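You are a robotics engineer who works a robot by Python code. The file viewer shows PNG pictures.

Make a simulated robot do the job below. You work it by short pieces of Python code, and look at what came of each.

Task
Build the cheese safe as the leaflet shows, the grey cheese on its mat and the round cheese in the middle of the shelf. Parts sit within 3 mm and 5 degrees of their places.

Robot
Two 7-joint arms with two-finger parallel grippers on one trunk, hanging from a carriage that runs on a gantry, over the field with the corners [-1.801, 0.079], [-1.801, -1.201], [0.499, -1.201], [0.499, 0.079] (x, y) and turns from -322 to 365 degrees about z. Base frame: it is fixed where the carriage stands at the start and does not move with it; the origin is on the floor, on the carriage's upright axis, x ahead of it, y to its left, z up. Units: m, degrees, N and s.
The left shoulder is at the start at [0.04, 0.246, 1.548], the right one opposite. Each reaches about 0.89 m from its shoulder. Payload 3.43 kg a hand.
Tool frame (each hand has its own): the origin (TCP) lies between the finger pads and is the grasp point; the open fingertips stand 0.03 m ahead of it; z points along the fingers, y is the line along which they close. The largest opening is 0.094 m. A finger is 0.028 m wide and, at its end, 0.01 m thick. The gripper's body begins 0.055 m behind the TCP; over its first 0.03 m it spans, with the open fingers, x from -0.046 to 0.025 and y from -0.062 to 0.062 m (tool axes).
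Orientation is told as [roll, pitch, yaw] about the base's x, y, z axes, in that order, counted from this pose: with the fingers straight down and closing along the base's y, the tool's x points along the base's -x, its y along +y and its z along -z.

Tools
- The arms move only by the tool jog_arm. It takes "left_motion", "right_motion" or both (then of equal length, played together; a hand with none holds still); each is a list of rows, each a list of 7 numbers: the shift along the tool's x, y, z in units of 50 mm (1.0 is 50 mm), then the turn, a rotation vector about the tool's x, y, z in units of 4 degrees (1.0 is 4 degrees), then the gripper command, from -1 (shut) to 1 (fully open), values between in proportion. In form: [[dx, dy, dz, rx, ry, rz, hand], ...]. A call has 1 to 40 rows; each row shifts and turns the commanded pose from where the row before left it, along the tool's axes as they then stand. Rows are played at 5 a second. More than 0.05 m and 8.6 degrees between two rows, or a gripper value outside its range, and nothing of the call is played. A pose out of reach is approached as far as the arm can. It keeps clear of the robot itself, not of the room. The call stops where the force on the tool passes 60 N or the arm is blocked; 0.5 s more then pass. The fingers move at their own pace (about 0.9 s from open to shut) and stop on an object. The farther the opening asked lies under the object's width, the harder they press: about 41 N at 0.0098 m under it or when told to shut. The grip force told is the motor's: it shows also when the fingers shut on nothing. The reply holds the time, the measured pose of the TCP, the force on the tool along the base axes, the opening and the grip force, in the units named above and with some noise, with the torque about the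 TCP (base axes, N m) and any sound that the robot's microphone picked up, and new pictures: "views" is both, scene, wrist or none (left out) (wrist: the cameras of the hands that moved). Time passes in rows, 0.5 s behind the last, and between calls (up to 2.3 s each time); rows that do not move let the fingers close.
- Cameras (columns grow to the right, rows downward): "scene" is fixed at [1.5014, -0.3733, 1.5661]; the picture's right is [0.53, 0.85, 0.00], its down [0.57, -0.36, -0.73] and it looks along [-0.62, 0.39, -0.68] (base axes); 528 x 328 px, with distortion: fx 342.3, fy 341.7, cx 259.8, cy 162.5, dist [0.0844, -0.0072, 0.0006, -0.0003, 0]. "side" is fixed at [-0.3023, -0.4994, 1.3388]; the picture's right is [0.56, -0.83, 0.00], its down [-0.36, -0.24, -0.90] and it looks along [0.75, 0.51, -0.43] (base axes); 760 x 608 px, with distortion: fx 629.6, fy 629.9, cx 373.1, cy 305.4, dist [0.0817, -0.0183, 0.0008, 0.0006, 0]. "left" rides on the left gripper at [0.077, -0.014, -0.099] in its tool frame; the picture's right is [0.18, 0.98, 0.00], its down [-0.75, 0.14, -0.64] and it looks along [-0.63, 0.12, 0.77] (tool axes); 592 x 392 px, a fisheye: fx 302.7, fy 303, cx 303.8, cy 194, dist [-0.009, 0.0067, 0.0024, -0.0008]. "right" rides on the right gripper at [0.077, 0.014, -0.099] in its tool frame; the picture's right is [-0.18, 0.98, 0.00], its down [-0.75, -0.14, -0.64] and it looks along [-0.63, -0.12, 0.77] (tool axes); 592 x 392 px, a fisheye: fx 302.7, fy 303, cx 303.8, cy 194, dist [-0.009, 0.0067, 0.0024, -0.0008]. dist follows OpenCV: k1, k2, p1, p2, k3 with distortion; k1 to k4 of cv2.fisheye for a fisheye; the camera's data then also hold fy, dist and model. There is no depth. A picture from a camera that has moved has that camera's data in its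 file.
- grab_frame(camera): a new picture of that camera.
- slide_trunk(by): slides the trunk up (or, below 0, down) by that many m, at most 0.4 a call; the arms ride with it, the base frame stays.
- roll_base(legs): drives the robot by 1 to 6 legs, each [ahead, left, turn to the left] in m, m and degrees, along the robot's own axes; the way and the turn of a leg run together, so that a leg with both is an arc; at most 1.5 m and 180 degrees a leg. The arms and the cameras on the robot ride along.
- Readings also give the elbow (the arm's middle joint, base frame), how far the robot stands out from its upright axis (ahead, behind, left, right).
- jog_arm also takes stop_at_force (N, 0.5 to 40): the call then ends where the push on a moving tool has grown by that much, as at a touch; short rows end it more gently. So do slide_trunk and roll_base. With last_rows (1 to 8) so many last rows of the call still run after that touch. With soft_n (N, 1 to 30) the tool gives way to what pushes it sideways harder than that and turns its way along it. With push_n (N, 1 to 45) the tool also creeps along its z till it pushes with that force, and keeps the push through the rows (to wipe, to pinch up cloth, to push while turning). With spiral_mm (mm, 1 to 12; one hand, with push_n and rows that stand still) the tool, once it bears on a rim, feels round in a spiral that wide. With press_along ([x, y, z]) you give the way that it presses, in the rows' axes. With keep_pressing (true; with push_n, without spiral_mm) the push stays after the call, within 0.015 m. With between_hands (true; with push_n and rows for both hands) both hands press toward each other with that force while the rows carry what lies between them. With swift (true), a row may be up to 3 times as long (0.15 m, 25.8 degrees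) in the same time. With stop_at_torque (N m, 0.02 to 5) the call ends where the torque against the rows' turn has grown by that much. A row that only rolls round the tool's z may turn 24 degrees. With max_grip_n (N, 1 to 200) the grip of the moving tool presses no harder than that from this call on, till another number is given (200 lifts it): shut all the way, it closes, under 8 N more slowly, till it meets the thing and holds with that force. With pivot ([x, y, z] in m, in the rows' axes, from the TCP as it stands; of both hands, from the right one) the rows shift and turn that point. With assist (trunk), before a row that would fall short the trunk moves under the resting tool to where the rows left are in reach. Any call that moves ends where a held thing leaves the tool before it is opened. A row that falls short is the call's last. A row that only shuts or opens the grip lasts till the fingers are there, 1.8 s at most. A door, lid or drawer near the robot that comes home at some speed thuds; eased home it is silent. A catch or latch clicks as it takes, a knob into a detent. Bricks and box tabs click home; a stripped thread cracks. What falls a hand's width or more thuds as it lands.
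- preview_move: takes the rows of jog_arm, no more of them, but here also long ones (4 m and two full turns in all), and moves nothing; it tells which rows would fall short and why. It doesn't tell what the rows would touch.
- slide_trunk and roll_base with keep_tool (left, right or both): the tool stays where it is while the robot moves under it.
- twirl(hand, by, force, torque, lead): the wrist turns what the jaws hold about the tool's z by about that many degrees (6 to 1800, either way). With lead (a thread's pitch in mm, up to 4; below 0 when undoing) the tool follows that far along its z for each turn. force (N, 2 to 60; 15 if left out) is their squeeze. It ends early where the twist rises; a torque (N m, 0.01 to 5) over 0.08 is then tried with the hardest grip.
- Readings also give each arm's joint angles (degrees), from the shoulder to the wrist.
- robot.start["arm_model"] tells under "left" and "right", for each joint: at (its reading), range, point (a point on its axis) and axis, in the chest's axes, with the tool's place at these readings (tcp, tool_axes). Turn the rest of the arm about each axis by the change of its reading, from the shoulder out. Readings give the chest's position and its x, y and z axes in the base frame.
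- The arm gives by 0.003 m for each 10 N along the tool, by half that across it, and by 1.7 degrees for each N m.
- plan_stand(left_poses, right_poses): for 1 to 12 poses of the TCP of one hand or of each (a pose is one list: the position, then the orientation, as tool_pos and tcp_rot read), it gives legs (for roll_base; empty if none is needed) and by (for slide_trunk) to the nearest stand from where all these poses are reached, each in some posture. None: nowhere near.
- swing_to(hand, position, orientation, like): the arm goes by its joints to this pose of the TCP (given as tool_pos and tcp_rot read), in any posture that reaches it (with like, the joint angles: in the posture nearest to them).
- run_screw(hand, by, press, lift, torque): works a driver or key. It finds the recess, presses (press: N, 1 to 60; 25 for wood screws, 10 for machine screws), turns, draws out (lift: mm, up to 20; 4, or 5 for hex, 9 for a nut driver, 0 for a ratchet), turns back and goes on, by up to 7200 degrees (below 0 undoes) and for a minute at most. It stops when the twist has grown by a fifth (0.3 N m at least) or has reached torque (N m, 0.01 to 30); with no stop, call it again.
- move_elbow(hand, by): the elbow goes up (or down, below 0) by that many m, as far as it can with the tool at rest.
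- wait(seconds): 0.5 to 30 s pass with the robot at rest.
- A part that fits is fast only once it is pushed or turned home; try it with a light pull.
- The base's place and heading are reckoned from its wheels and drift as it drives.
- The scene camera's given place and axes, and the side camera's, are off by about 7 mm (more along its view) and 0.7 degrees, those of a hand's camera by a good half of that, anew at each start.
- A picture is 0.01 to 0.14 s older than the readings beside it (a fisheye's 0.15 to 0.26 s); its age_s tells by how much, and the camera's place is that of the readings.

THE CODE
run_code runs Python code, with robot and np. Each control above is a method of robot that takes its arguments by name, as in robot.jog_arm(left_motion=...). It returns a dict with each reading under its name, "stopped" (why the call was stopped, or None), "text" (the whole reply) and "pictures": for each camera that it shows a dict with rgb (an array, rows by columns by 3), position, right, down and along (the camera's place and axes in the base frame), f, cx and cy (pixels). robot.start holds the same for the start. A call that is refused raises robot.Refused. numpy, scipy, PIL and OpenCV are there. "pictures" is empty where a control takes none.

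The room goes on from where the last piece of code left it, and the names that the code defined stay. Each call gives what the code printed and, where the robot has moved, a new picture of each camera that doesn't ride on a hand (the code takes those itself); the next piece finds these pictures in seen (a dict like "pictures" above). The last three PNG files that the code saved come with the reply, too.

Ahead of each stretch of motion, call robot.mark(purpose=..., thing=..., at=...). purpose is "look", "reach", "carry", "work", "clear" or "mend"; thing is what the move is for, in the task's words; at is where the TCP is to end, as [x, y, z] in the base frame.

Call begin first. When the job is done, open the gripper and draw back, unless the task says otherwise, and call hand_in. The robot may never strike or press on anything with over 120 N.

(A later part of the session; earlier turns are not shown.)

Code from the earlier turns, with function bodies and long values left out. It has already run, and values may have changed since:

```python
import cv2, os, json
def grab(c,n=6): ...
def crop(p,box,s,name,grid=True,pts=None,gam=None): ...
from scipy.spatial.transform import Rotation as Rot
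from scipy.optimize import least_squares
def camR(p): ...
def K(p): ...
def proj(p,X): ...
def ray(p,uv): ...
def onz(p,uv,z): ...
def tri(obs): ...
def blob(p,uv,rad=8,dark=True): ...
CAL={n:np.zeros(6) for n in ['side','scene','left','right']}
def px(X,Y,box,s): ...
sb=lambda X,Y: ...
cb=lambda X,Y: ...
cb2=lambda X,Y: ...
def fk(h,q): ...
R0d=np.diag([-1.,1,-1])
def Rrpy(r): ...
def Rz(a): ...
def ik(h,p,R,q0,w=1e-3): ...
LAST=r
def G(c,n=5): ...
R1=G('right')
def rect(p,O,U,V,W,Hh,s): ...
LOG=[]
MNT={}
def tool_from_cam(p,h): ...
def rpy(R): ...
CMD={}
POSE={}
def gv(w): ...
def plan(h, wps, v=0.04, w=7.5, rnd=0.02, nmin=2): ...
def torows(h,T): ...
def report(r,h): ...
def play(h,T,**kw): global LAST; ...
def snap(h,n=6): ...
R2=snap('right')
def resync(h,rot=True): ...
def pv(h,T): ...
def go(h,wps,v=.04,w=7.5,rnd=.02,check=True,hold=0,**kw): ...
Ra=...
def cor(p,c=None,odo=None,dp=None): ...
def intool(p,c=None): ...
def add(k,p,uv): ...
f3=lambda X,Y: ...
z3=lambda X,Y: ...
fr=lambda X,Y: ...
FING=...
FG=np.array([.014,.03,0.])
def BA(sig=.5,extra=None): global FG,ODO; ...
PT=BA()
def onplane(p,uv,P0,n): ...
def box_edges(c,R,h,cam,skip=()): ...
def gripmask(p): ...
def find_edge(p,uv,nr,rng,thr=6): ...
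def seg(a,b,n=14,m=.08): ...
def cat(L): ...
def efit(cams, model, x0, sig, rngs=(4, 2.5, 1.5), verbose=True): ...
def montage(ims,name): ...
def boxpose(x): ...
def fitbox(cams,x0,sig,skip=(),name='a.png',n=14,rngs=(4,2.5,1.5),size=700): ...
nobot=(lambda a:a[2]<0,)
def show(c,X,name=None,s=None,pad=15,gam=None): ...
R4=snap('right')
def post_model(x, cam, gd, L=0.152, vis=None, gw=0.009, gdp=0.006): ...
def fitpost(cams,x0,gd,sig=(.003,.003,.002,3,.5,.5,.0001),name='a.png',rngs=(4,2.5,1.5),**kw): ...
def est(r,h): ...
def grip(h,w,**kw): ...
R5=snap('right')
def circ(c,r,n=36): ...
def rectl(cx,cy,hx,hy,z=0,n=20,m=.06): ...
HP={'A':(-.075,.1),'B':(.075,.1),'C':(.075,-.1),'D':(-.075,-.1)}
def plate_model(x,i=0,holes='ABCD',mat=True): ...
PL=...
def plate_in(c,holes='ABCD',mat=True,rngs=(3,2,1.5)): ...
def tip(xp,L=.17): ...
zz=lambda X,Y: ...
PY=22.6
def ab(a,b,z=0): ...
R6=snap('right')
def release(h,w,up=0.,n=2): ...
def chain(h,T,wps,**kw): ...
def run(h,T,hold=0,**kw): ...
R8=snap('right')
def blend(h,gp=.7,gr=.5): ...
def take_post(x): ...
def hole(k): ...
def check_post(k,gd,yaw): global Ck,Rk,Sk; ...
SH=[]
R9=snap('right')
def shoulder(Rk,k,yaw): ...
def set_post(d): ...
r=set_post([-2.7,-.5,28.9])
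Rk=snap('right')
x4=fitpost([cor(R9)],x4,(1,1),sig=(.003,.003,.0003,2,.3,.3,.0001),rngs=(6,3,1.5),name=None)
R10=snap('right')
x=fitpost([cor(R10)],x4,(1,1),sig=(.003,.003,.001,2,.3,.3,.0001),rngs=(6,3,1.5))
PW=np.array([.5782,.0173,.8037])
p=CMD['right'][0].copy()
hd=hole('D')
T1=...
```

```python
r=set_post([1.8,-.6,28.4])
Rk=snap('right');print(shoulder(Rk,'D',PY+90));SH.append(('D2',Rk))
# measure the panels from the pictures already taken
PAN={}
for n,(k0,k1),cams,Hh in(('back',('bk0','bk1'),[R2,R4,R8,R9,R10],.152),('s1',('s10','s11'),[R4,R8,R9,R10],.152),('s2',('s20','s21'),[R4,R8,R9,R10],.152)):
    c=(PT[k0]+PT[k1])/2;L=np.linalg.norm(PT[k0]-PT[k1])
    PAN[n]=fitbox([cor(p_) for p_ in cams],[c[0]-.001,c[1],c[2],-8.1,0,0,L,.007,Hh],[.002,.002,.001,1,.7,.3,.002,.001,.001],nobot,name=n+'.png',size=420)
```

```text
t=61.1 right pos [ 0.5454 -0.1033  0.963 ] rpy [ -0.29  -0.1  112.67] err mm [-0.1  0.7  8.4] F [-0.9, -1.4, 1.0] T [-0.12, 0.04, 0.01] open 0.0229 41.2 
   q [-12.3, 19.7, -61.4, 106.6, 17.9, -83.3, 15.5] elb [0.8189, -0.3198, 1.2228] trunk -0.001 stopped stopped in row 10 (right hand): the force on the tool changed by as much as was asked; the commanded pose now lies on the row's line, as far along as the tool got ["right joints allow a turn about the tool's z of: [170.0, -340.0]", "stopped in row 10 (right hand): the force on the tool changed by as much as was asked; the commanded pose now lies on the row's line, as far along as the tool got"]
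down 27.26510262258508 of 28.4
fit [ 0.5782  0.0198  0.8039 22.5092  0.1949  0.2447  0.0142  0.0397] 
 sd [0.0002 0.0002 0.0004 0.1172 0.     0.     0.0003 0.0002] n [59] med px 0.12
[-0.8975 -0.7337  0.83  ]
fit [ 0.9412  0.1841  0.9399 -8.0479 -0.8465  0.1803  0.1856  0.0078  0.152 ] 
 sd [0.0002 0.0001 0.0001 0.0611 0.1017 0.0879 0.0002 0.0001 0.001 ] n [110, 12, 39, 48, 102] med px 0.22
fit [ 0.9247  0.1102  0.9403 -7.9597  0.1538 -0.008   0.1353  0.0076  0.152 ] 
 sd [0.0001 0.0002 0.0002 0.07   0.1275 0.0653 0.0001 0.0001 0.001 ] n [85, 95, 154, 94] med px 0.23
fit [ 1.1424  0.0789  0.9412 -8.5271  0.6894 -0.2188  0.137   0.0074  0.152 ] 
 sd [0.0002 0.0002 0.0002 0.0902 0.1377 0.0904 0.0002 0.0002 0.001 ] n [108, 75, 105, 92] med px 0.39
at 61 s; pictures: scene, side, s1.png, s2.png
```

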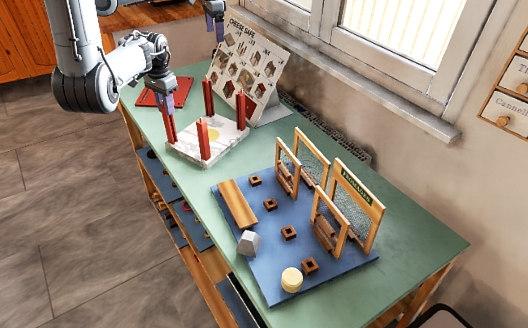

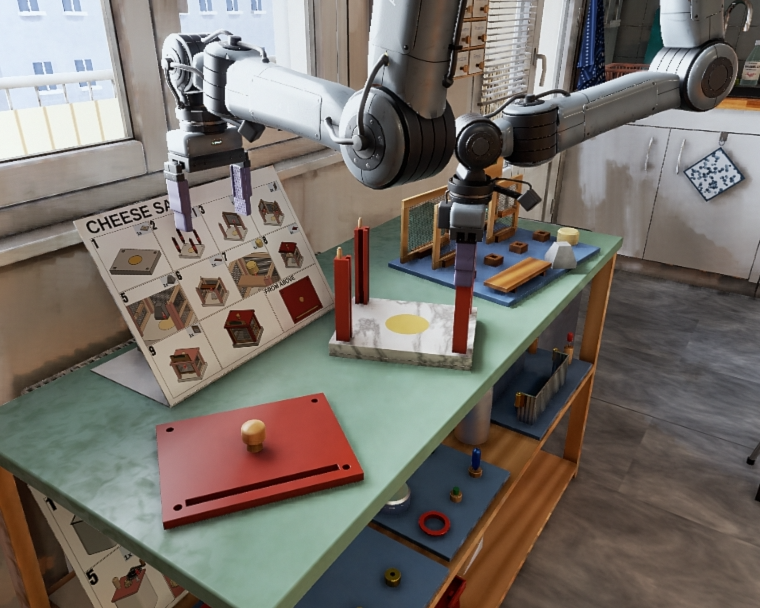

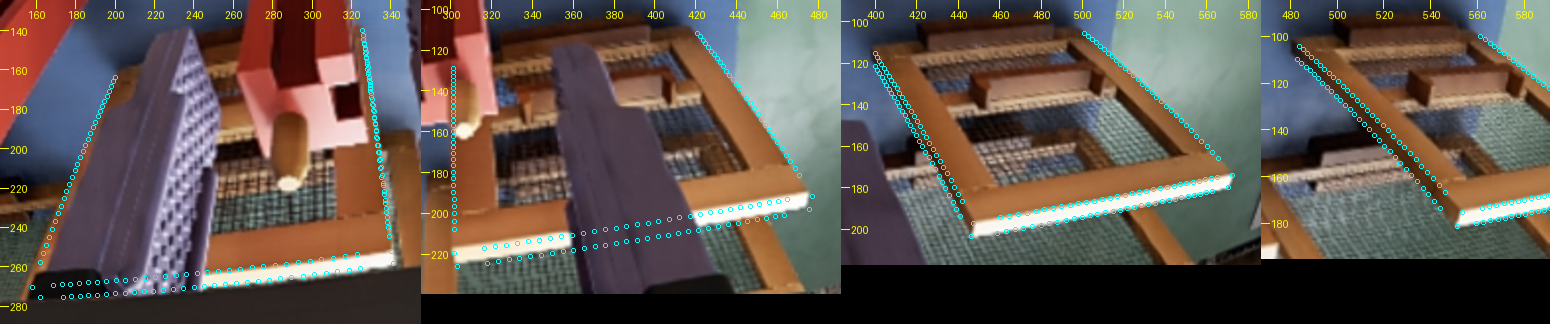

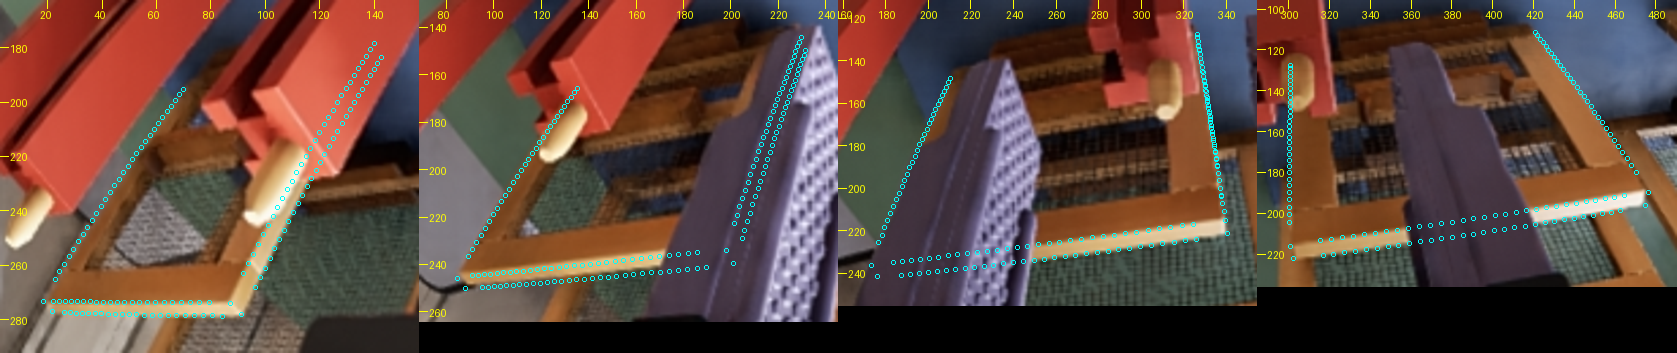

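```python
import io,contextlib
def quiet(f,*a,**k):
    with contextlib.redirect_stdout(io.StringIO()): return f(*a,**k)
IM={'R4':R4,'R5':R5,'R6':R6,'R8':R8,'R9':R9,'R10':R10};IM.update({s[0]:s[1] for s in SH})
E_pl={};E_hand={};E_tray={}
for k in ['R4','R5','R6','A','B','B2','D','D2']:
    quiet(plate_in,cor(IM[k]),'',rngs=(4,2,1.2));E_pl[k]=efit.M[0]
for k,gd in (('R5',(1,1)),('A',(1,-1)),('B',(1,-1)),('D',(-1,-1))):
    # a frame with z up fixed to the tool: tool = R0d
    q=dict(IM[k]);q['tool']=(np.zeros(3),R0d);c=cor(q);g=(-gd[0],gd[1])
    x0=[0,0,-.007,0,0,0,.024];vs=post_model(x0,c['position'],g)
    x_=quiet(fitpost,[c],x0,g,sig=(.001,.001,.001,1,.5,.5,.0001),name=None);print(k,x_);E_hand[k]=(q,g,vs,efit.M[0])
for k,gd,xy in(('R4',(-1,-1),(.8587,.04)),('R8',(1,-1),(.968,.023)),('R9',(1,-1),(1.0766,.0083)),('R10',(1,1),(1.1853,-.008))):
    c=cor(IM[k]);x0=[*xy,.959,-8,0,0,.024];vs=post_model(x0,c['position'],gd);x_=quiet(fitpost,[c],x0,gd,name=None);E_tray[k]=(gd,vs,efit.M[0],x_)
ks=list(IM)
def er(c,X,M): return ((proj(c,X)-M[0])*M[1]).sum(1)[M[2]]/.7
def f(x,dbg=False):
    c=x[:6];pl=np.r_[x[6:10],PL[4:]];fg=x[10:13];dp=x[13:13+6*len(ks)].reshape(-1,6);o=13+6*len(ks);r=[]
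    cam={k:cor(IM[k],c,None,dp[i]) for i,k in enumerate(ks)}
    Xp=plate_model(pl,0,'')[0]
    for k,M in E_pl.items(): r.append(er(cam[k],Xp,M))
    for k,(q,g,vs,M) in E_hand.items():
        y=x[o:o+3];o+=3;r.append(er(cor(q,c),post_model([y[0],0,y[1],0,0,y[2],.024],None,g,vis=vs)[0],M));r.append([y[2]/.2])
    for k,(g,vs,M,_) in E_tray.items():
        y=x[o:o+3];o+=3;r.append(er(cam[k],post_model([*y,-8.1,0,0,.024],None,g,vis=vs)[0],M))
    tc=intool(R1,c)
    for h,sx,y,uv in FING:
        if h=='right': r.append((proj(tc,[sx*fg[0],y+np.sign(y)*fg[2],fg[1]])[0]-uv)/.6)
    r.append((fg-[.014,.03,0])/[.001,.0005,.0007]);r.append((dp/[.0007,.0007,.0006,.001,.001,.001]).ravel());r.append(c/[.003,.003,.004,.006,.006,.006])
    return np.concatenate(r)
x0=np.r_[CAL['right'],PW,22.6,FG,np.zeros(6*len(ks)),np.tile([0,-.007,0],4),np.concatenate([v[3][:3] for v in E_tray.values()])]
s=least_squares(f,x0,x_scale='jac',loss='soft_l1',max_nfev=25)
sd=np.sqrt(np.diag(np.linalg.pinv(s.jac.T@s.jac)))
print(CAL['right'][:3]*1000,np.degrees(CAL['right'][3:]));print(s.x[:3]*1000,np.degrees(s.x[3:6]),'sd',sd[:3]*1000,np.degrees(sd[3:6]));print(s.x[6:13])
for k,d in zip(ks,s.x[13:13+6*len(ks)].reshape(-1,6)): print(k,np.round(d[:3]*1000,1),np.round(np.degrees(d[3:]),2))
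print(s.x[13+6*len(ks):].reshape(-1,3))
Lr=[l for l in LOG if l['h']=='right' and np.linalg.norm(l.get('F',[0]))<3]
for a,b in(('cam','tool'),('cam','fk'),('tool','fk')):
    d=np.array([l[a]-l[b] for l in Lr])*1000;print(a,b,d.mean(0),d.std(0))
print(np.array([l['chest'] for l in Lr]).std(0))
```

```text
R5 [-0.0007 -0.0002 -0.0075  0.2227 -0.3196  0.1968  0.0239]
A [ 0.0007 -0.     -0.0065  0.5941 -0.3286  0.0019  0.0239]
B [-0.0002 -0.0001 -0.0077 -0.2577 -0.4746  0.5767  0.0239]
D [ 0.0005  0.0003 -0.0065  0.2467 -0.4004  0.077   0.024 ]
[ 2.4058 -2.9484  3.1047] [ 0.2843 -0.2417 -0.3653]
[ 2.0314 -3.4651  1.033 ] [ 0.4944 -0.3813 -0.5902] sd [0.2056 0.4455 0.8745] [0.0937 0.0805 0.0817]
[ 0.5772  0.0182  0.8054 22.4817  0.0136  0.0299  0.0009]
R4 [ 1.2 -0.5 -0.7] [-0.  0. -0.]
R5 [ 0.6 -0.2 -0.3] [-0.01 -0.02 -0.02]
R6 [ 0.3 -0.1 -0.4] [-0.02 -0.02 -0.01]
R8 [0. 0. 0.] [-0.   -0.04  0.01]
R9 [-0.  0.  0.] [-0.01 -0.06 -0.  ]
R10 [-0. -0.  0.] [-0.   -0.05  0.02]
A [-0.   1.   1.1] [ 0.02 -0.01  0.01]
B [-1.5  0.6  0.9] [-0.02  0.   -0.02]
B2 [-0.1  0.6  0.7] [-0.01 -0.    0.01]
D [-0.1 -0.6 -0.5] [-0.03 -0.01  0.  ]
D2 [-0.6 -0.5 -0.1] [-0.01 -0.    0.02]
[[-0.0021 -0.0059  0.1261]
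 [-0.0003 -0.0054  0.0513]
 [-0.0014 -0.0064  0.8064]
 [ 0.0001 -0.0064  0.1016]
 [ 0.8596  0.0381  0.96  ]
 [ 0.9671  0.021   0.961 ]
 [ 1.076   0.0069  0.9617]
 [ 1.1845 -0.0098  0.9641]]
cam tool [-0.3109 -0.7427  0.3376] [1.083  0.7796 0.8766]
cam fk [-0.1964 -0.5281  0.9574] [0.847  0.7326 0.685 ]
tool fk [0.1145 0.2146 0.6197] [0.9584 0.9314 0.5497]
[0.0005 0.0003 0.0002]
at 61 s; pictures: none, as the robot has not moved
```

```python
CAL['right']=s.x[:6].copy();FG=s.x[10:13].copy();PW=np.array([.5775,.018,.805]);PY=22.55
blend('right',1,.4)
def W(a,b,z): return np.r_[(PW+Rz(PY)@[a,b,0])[:2],z]
p=CMD['right'][0].copy();b=PAN['back']
for y0,y1 in((172,PY+90),(-8,PY-90)):
    wps=[(np.r_[p[:2],1.03],None,None),(np.r_[b[:2],1.03],y0,None),(np.r_[b[:2],.952],y0,None),(np.r_[b[:2],1.13],y0,None),(W(.11,0,1.145),y1,None),(W(.075,0,1.135),y1,None),(W(.075,0,.968),y1,None)]
    T=plan('right',wps,v=.05,w=12,rnd=0);print(y0,len(T),pv('right',T))
```

```text
172 29 every row is in reach
-8 29 every row is in reach
at 61 s; pictures: scene, side
```

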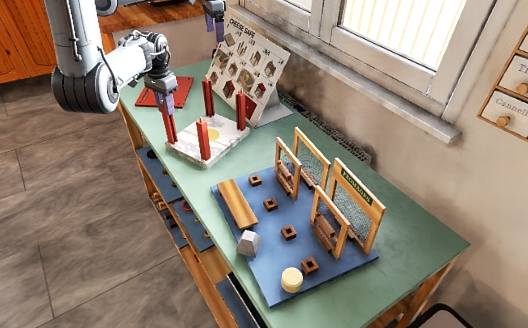

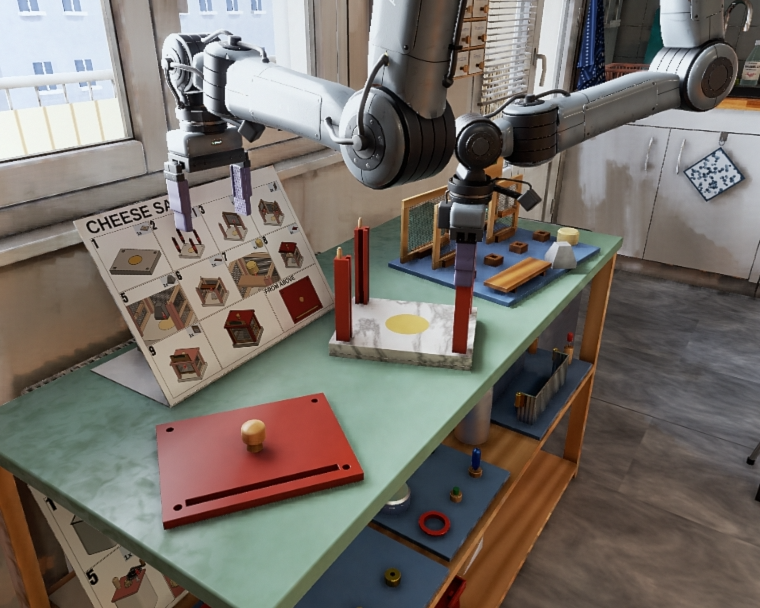

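```python
robot.mark(purpose='clear',thing='fourth post',at=[float(p[0]),float(p[1]),1.03])
run('right',release('right',.05,0,1))
robot.mark(purpose='reach',thing='back panel',at=[float(b[0]),float(b[1]),.952])
go('right',[(np.r_[p[:2],1.03],None,None),(np.r_[b[:2]-[.05,.035],1.03],168,None),(np.r_[b[:2],1.0],172,None)],v=.045,rnd=.012,hold=2)
R11=snap('right');S11=G('side',10);C11=G('scene',10)
crop(R11,(0,0,592,300),2.7,'b.png')
x=fitbox([cor(R11)],np.r_[b[:4],0,0,.186,.007,.152],[.003,.003,.001,1,1,.2,.0003,.001,.001],nobot,name='a.png',size=1100,rngs=(6,3,1.5));print('panel-tool',POSE['right'][1].T@(x[:3]-POSE['right'][0])*1000)
```

```text
t=61.9 right pos [ 0.5453 -0.103   0.9632] rpy [ -0.15  -0.09 112.62] err mm [-0.1  0.3  0.3] F [0.1, -0.6, 0.6] T [0.0, -0.02, -0.02] open 0.0497 0.1 
   q [-12.6, 19.6, -61.0, 106.7, 17.7, -83.3, 15.3] elb [0.8222, -0.3216, 1.2245] trunk -0.001 stopped None ["right joints allow a turn about the tool's z of: [170.0, -340.0]"]
t=65.4 right pos [0.9421 0.1857 0.9998] rpy [  0.28  -0.22 171.97] err mm [ 0.9  1.6 -0.2] F [0.5, 0.8, -0.1] T [0.01, -0.01, 0.02] open 0.0497 0.0 
   q [15.5, 5.7, 18.6, 71.6, -15.7, -88.4, -93.1] elb [0.7982, -0.1421, 1.2294] trunk -0.001 stopped None ["right joints allow a turn about the tool's z of: [360.0, -170.0]"]
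fit [ 0.9397  0.1833  0.9401 -8.237   0.3123  0.0359  0.186   0.0078  0.152 ] 
 sd [0.0029 0.0004 0.001  0.0625 0.143  0.1997 0.0003 0.0001 0.001 ] n [88] med px 0.21
panel-tool [-1.8938  2.4351 59.7699]
at 65 s; pictures: scene, side, b.png, a.png
```

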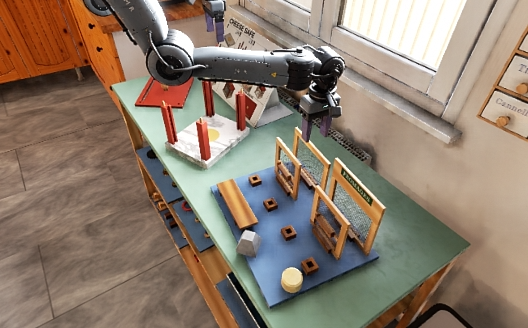

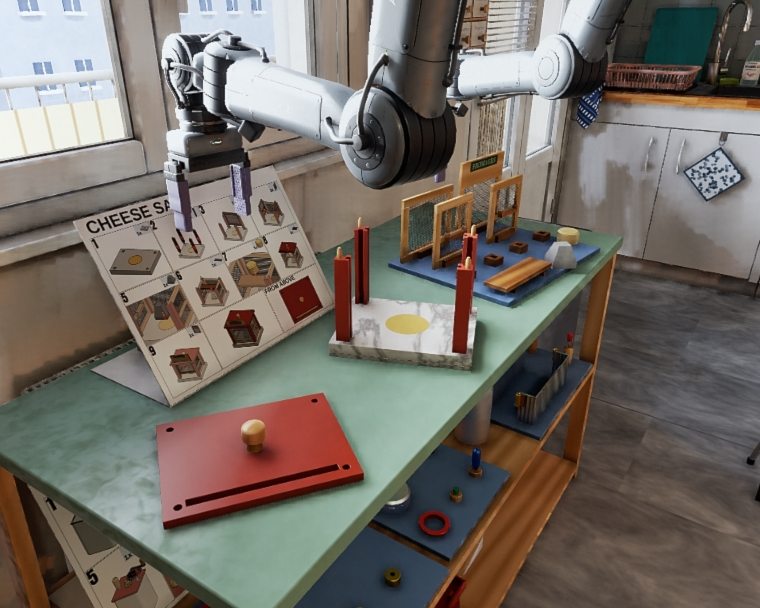

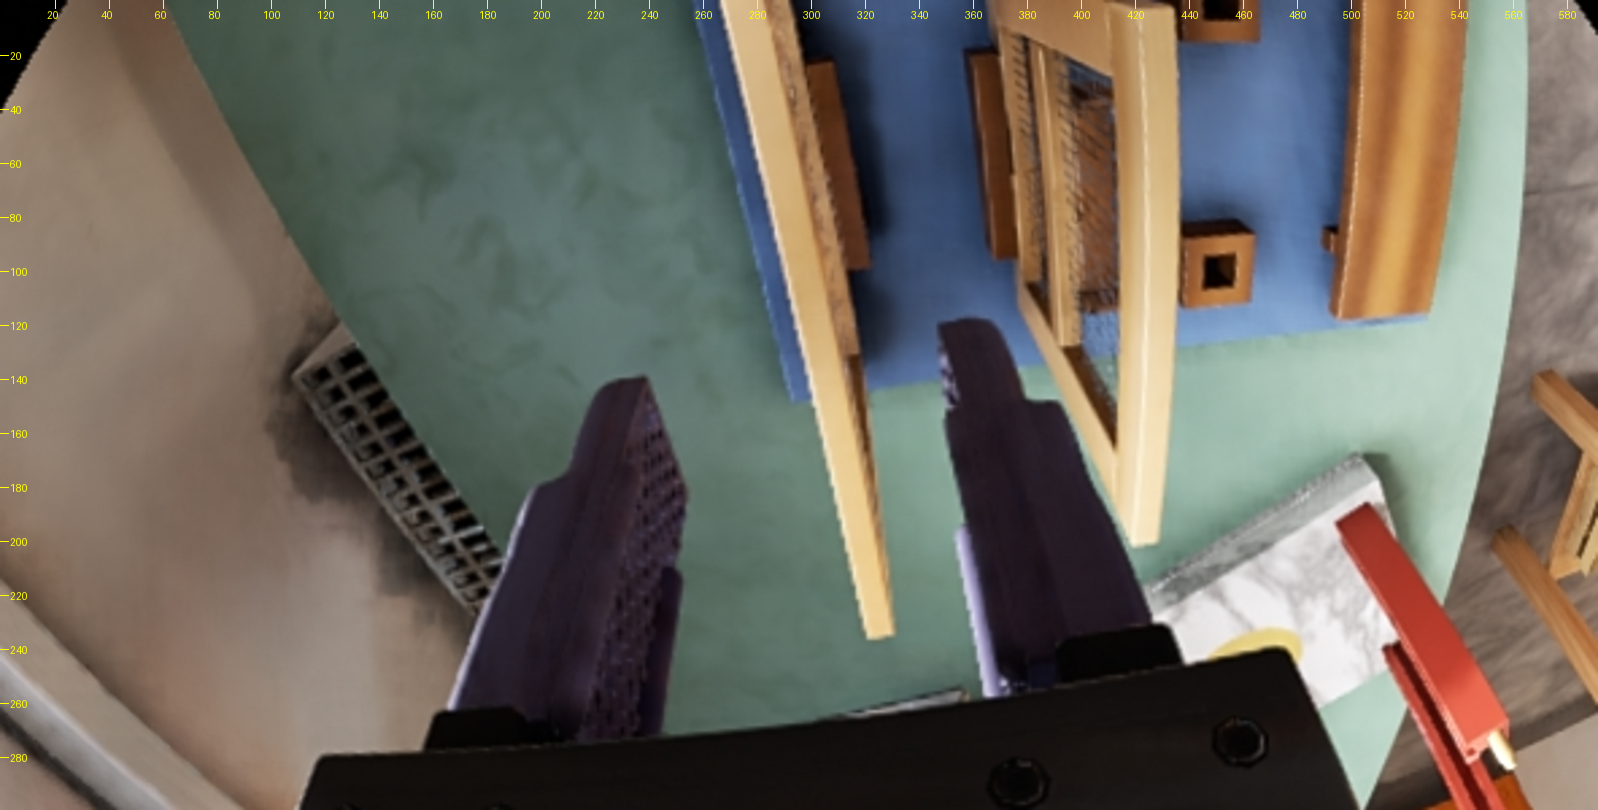

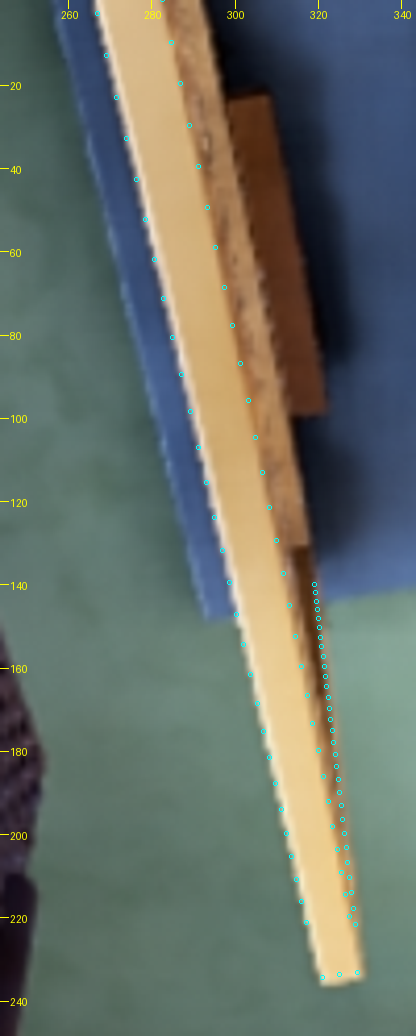

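```python
def gripmask(p):
    a=cv2.GaussianBlur(p['rgb'],(0,0),1).astype(int)
    m=((a[...,2]>a[...,1]+5)&(a[...,0]>a[...,1]+2)&(a[...,2]>a[...,0]-12)).astype(np.uint8)
    m=cv2.morphologyEx(m,cv2.MORPH_OPEN,np.ones((5,5),np.uint8));m=cv2.dilate(cv2.morphologyEx(m,cv2.MORPH_CLOSE,np.ones((7,7),np.uint8)),np.ones((7,7),np.uint8))
    if p['name'] in MNT:
        m[:105]=0
        poly=np.array([[112,276],[300,261],[482,234],[530,290],[560,392],[70,392]])
        if p['name']=='left': poly[:,0]=605-poly[:,0]
        cv2.fillPoly(m,[poly],1)
    return m>0
c=cor(R11)
for z in(.938,.94,.942):
    e=onz(c,[f3(1143,3),f3(1145,545),f3(880,637)],z);print(z,np.linalg.norm(e[0]-e[1]),(e-POSE['right'][0])@POSE['right'][1]*1000)
x=fitbox([cor(R11)],x,[.003,.003,.0002,1,1,.1,.0001,.001,.001],nobot,name=None);print('panel-tool',POSE['right'][1].T@(x[:3]-POSE['right'][0])*1000)
for n in('back','s1'):
    y=fitbox([cor(S11),cor(C11)],np.r_[PAN[n][:4],0,0,PAN[n][6:]],[.002,.002,.002,.5,.5,.1,.002,.0003,.001],nobot,name=n+'.png',rngs=(2,1.5));print('panel-tool',POSE['right'][1].T@(y[:3]-POSE['right'][0])*1000)
montage([crop(R11,(400,0,450,30),10,'/tmp/t.bmp'),crop(R11,(400,180,450,215),10,'/tmp/t.bmp'),crop(R11,(300,215,350,250),10,'/tmp/t.bmp')],'a.png')
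```

```text
0.938 0.14085298809129104 [[ 61.5768  77.3285  61.9958]
 [-79.2545  79.7375  62.5468]
 [-99.5075   1.8534  62.2409]]
0.94 0.13906565487181052 [[ 61.7926  76.5587  59.9911]
 [-77.2516  78.9372  60.5351]
 [-97.2477   2.0413  60.2331]]
0.942 0.13727832165233 [[ 62.0085  75.7889  57.9865]
 [-75.2487  78.1368  58.5235]
 [-94.9878   2.2293  58.2254]]
fit [ 0.9373  0.1837  0.9401 -8.239   0.3754  0.047   0.186   0.0077  0.152 ] 
 sd [0.0005 0.0001 0.0002 0.0617 0.1161 0.0999 0.0001 0.0001 0.001 ] n [91] med px 0.21
panel-tool [-4.3078  2.4167 59.7677]
fit [ 0.9432  0.1843  0.9381 -8.0664 -0.1836  0.0447  0.1859  0.0076  0.152 ] 
 sd [0.0004 0.0004 0.0004 0.1612 0.2574 0.0964 0.0007 0.0003 0.001 ] n [98, 65] med px 0.23
panel-tool [ 1.4295  0.9404 61.7695]
fit [ 0.9276  0.1098  0.9392 -8.0878 -0.0618  0.0158  0.1366  0.0076  0.152 ] 
 sd [0.0003 0.0003 0.0003 0.1825 0.2346 0.0948 0.0007 0.0002 0.001 ] n [88, 62] med px 0.17
panel-tool [-3.5309 76.8681 61.0053]
at 65 s; pictures: back.png, s1.png, a.png
```

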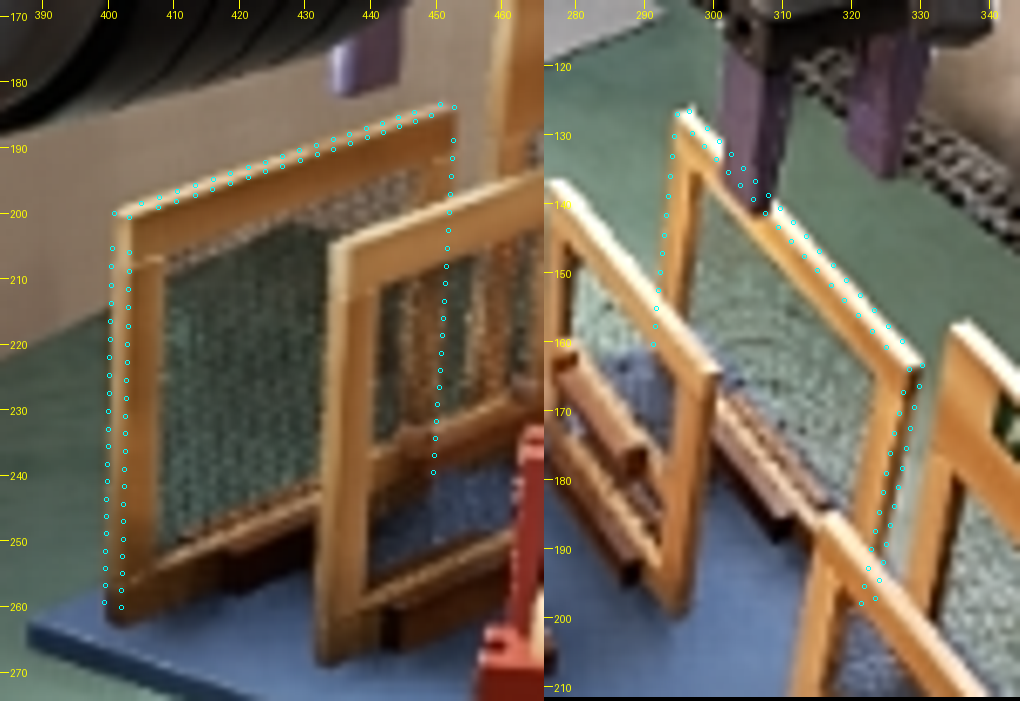

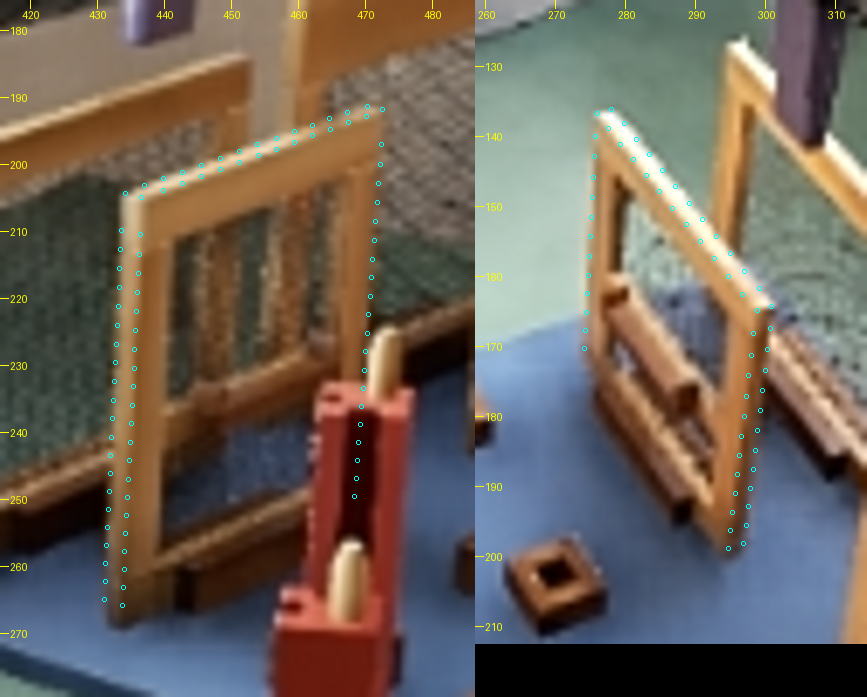

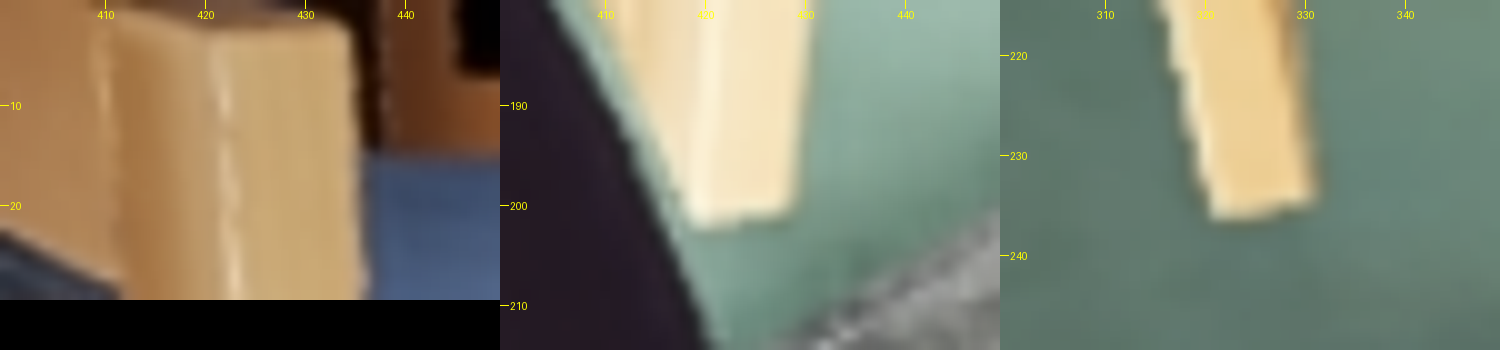

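```python
def take_panel(d,yaw,depth=.011):
    global Ra,Rb
    blend('right')
    tgt=CMD['right'][0]+POSE['right'][1]@(np.array(d)/1000)+[0,0,depth]
    go('right',[(tgt,yaw,.04)],v=.02,hold=1)
    Ra=snap('right')
    grip('right',0)
    Rb=snap('right')
    montage([crop(Ra,(200,0,420,290),3.5,'/tmp/t.bmp'),crop(Rb,(200,0,420,290),3.5,'/tmp/t.bmp')],'a.png')
take_panel([-2,2.4,58.5],171.85)
R12,R13=Ra,Rb
```

```text
t=66.8 right pos [0.94   0.1823 0.952 ] rpy [ -0.08  -0.05 172.04] err mm [ 0.7 -0.6 -0.4] F [-0.2, 0.2, 0.4] T [-0.01, 0.02, -0.01] open 0.0402 0.0 
   q [15.7, 7.3, 15.9, 63.2, -14.7, -79.9, -92.2] elb [0.8081, -0.1439, 1.2318] trunk -0.001 stopped None ["right joints allow a turn about the tool's z of: [360.0, -220.0]"]
t=67.8 right pos [0.9401 0.1824 0.9521] rpy [ -0.08  -0.05 172.03] err mm [ 0.8 -0.5 -0.3] F [0.2, 0.7, 0.9] T [0.0, -0.02, -0.01] open 0.0068 40.6 
   q [15.7, 7.3, 15.9, 63.2, -14.7, -79.9, -92.2] elb [0.8081, -0.1439, 1.2318] trunk -0.001 stopped None ["right joints allow a turn about the tool's z of: [360.0, -220.0]"]
at 68 s; pictures: scene, side, a.png
```

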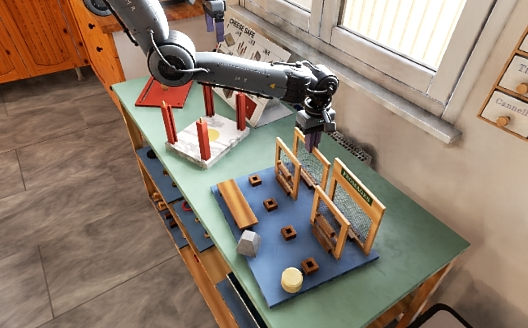

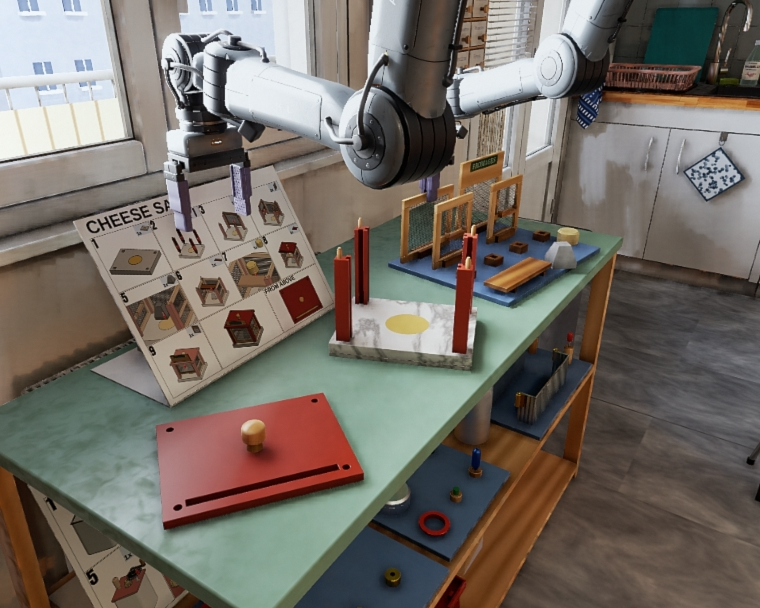

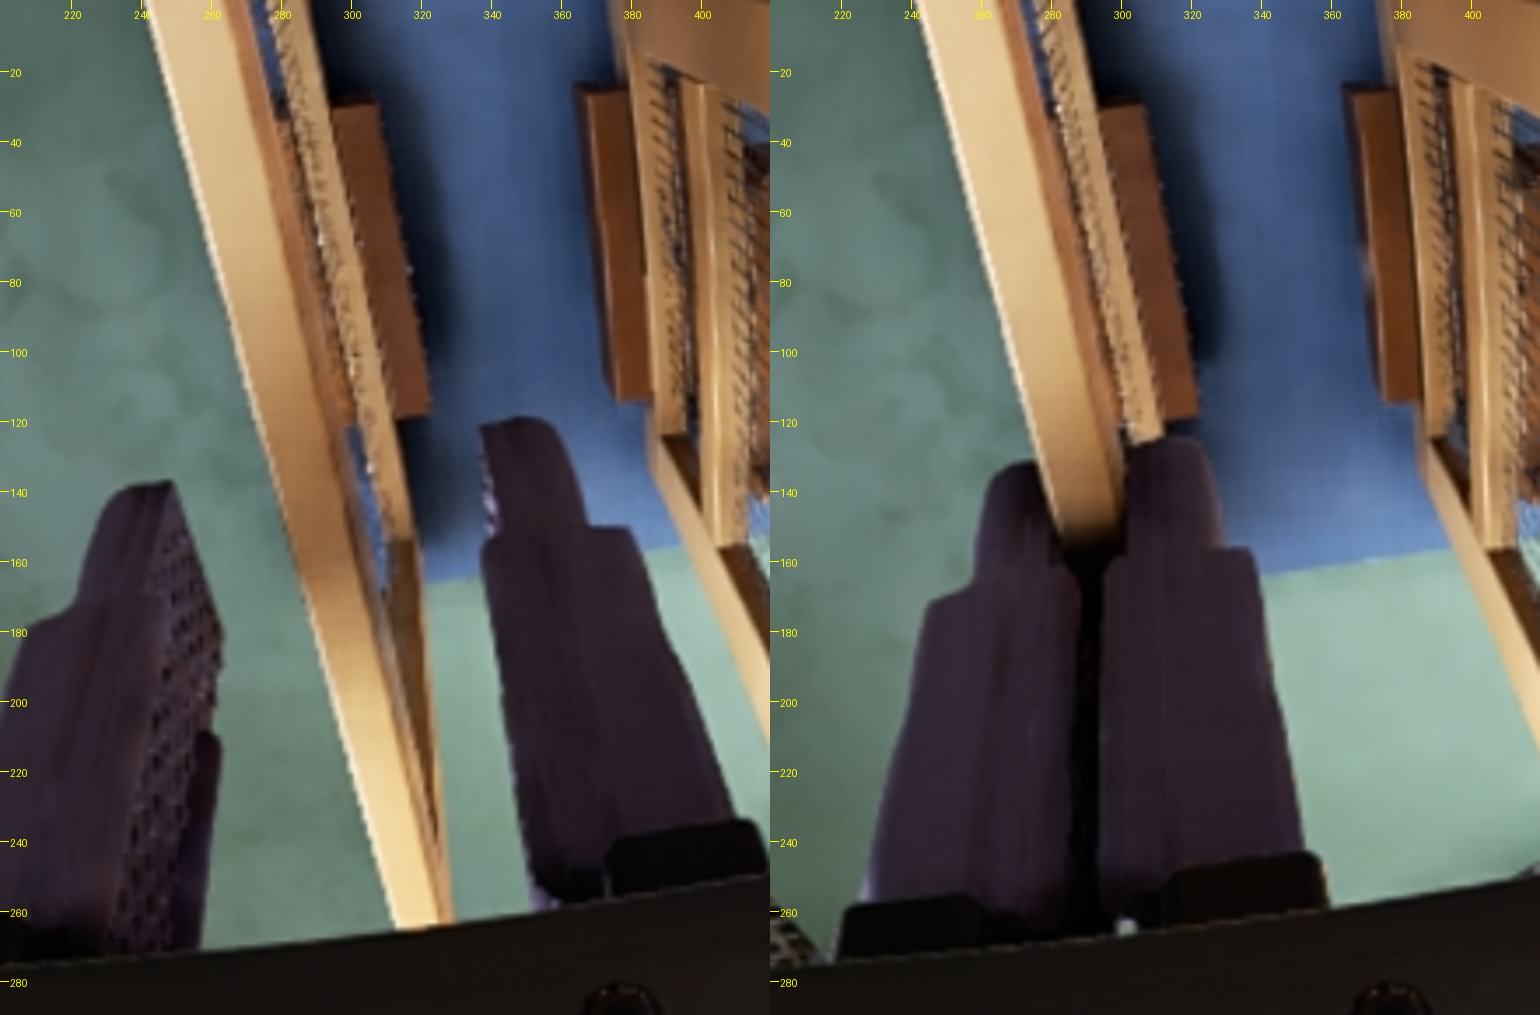

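```python
for P_,uv in((R11,[(302,22.4),(317,99.0),(363.5,18.6),(371,95.3)]),(R13,[(300.5,29.3),(317,118.8),(372,25.2),(379.5,114)])):
    e=onz(cor(P_),uv,.802);print(((e-P_['tool'][0])@P_['tool'][1]*1000)[:,0])
robot.mark(purpose='carry',thing='back panel',at=[*map(float,W(.075,0,.967))])
blend('right',.5,.3)
p=CMD['right'][0].copy()
go('right',[(np.r_[p[:2],1.13],None,None),(W(.125,0,1.145),PY+92,None),(W(.075,0,1.14),PY+90,None),(W(.075,0,1.128),PY+90,None)],v=.035,rnd=.012,hold=2)
R14=snap('right');S14=G('side',10);C14=G('scene',10)
crop(R14,(0,0,592,300),2.7,'b.png');montage([crop(S14,(335,150,495,270),6,'/tmp/t.bmp'),crop(C14,(180,50,260,140),8,'/tmp/t.bmp')],'a.png')
```

```text
[ 38.1369 -44.0083  33.0169 -49.1251]
[ 39.2803 -43.1892  34.1904 -47.7631]
t=73.7 right pos [0.6463 0.0451 1.1278] rpy [ -0.24  -0.1  112.78] err mm [-0.5 -1.7 -0.2] F [0.1, 0.4, -0.9] T [-0.01, 0.0, 0.0] open 0.0067 41.1 
   q [80.1, 28.4, -110.2, 119.3, -72.3, -19.8, 149.3] elb [0.9155, 0.0359, 1.4852] trunk -0.001 stopped None ["right joints allow a turn about the tool's z of: [20.0, -330.0]"]
at 74 s; pictures: scene, side, b.png, a.png
```

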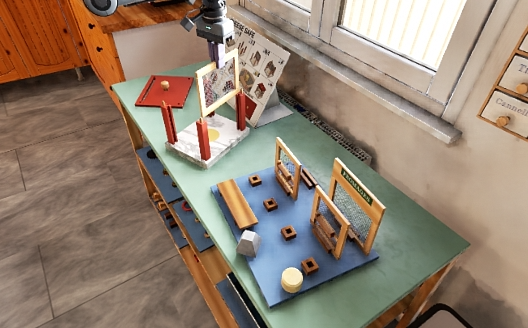

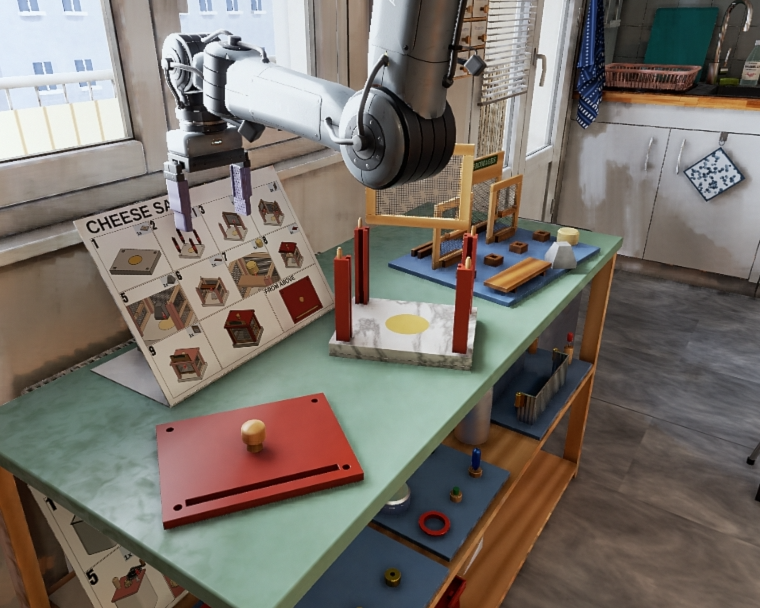

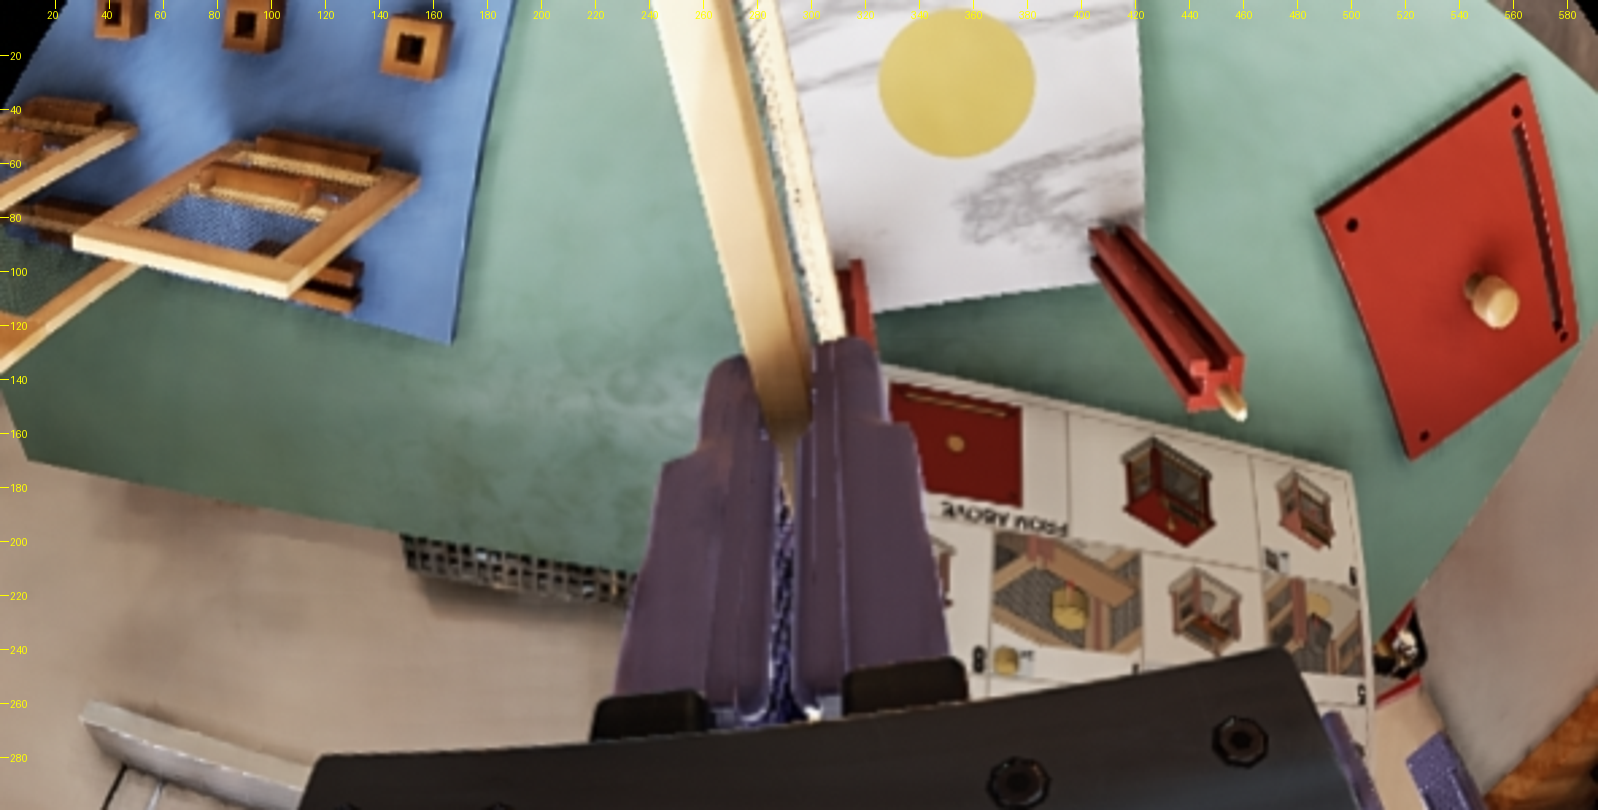

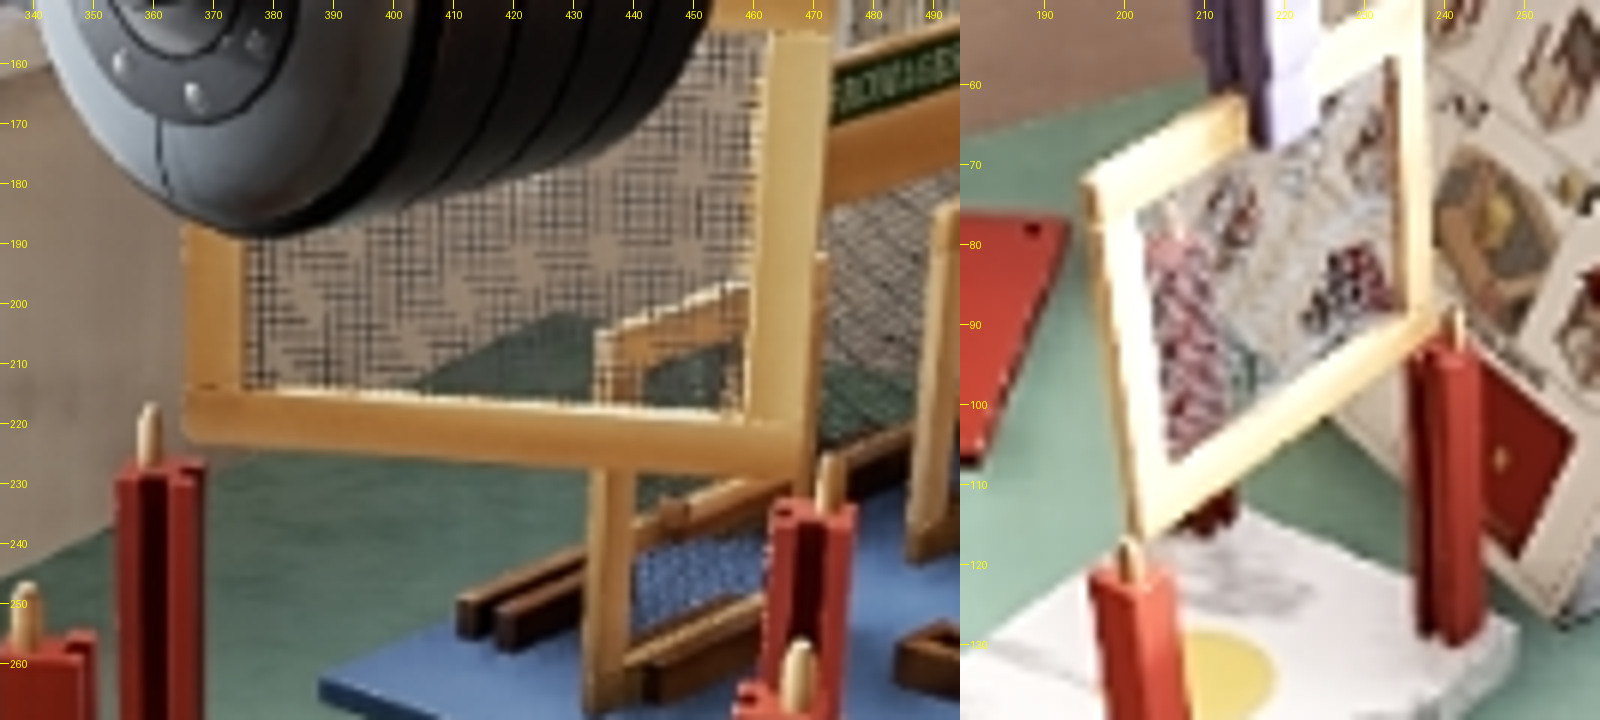

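```python
GD={'A':(1,-1),'B':(-1,-1),'C':(-1,1),'D':(1,1)}
def safe_fit(c,posts,plate=True,mat=True,x0=None,name='b.png',rngs=(5,2.5,1.5),extra=None,edges=(0,1,2,3),sig=(.003,.003,.002,.3,.08,.08)):
    x0=np.r_[PW,PY,0,0] if x0 is None else x0
    cl=Rz(-x0[3])@(c['position']-x0[:3]);L=[]
    if plate: L+=[e for i,e in enumerate(rectl(0,0,PL[4]/2,PL[5]/2)) if i in edges]
    if mat: L.append(circ([0,0,.0003],.0399))
    for k in posts:
        y=[*HP[k],.151,0,0,0,.024];L.append(post_model(y,None,GD[k],vis=post_model(y,cl,GD[k]),L=.151))
    if extra: L+=extra
    X,T=cat(L)
    def m(x,i):
        R=Rot.from_rotvec(np.radians([x[4],x[5],0])).as_matrix()@Rz(x[3]);return x[:3]+X@R.T,T@R.T
    x=efit([c],m,x0,sig,rngs)
    if name: crop(c,(0,0,592,280),2.7,name,pts=proj(c,m(x,0)[0]))
    return x
def inplate(x,P):
    R=Rot.from_rotvec(np.radians([x[4],x[5],0])).as_matrix()@Rz(x[3]) if len(x)==6 else Rz(x[3])
    return (np.array(P)-x[:3])@R*1000
sf=safe_fit(cor(R14),'A',edges=(2,3))
t,R=R14['tool']
print('hand: panel bottom ends in plate frame',inplate(sf,[t+R@[sx*.093-.0009,0,.1625] for sx in(-1,0,1)]))
PF={}
for k in 'ABCD':
    PF[k]=quiet(fitbox,[cor(S11),cor(C11)],[*(PL[:3]+Rz(PL[3])@np.r_[HP[k],.151]),22.55,0,0,.024,.024,.151],[.001,.001,.001,.5,.3,.3,.0003,.0003,.001],(),name=None,rngs=(2,1.2));print(k,inplate(PL,PF[k][:3]),inplate(PL,tip(PF[k],.151)))
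y=fitbox([cor(S14),cor(C14)],[*(t-[0,0,.012]+PL[:3]-sf[:3]),PY+90,0,0,.186,.0075,.151],[.002,.002,.002,.5,.3,.3,.001,.0003,.002],(),name='a.png',rngs=(2,1.2))
c_,R_,h_=boxpose(y);print('fixed',inplate(PL,[c_+R_@(h_*[sx,0,-1]) for sx in(1,0,-1)]))
```

```text
fit [ 0.5768  0.0187  0.8056 22.6197  0.0142 -0.0061] 
 sd [0.0002 0.0002 0.0004 0.0976 0.0632 0.0701] n [208] med px 0.16
hand: panel bottom ends in plate frame [[ 74.7815  91.7916 159.7733]
 [ 75.0342  -1.208  159.6239]
 [ 75.2869 -94.2075 159.4746]]
A [-74.1503 100.2156 150.8711] [-74.2233 100.2499  -0.1289]
B [ 75.1533  99.9818 150.7976] [ 75.0397 100.1342  -0.2023]
C [ 74.8756 -99.7248 151.635 ] [ 74.7847 -99.6199   0.6351]
D [ -75.9099 -100.4427  151.3378] [ -76.0846 -100.7942    0.3383]
fit [  0.6492   0.0444   1.1161 112.4425   0.2192   0.1111   0.186    0.0076   0.1507] 
 sd [0.0004 0.0003 0.0003 0.1986 0.139  0.2115 0.0003 0.0003 0.0004] n [126, 77] med px 0.18
fixed [[ 75.1847  91.6904 162.4892]
 [ 75.0613  -1.3253 162.0914]
 [ 74.9378 -94.341  161.6935]]
at 74 s; pictures: b.png, a.png
```

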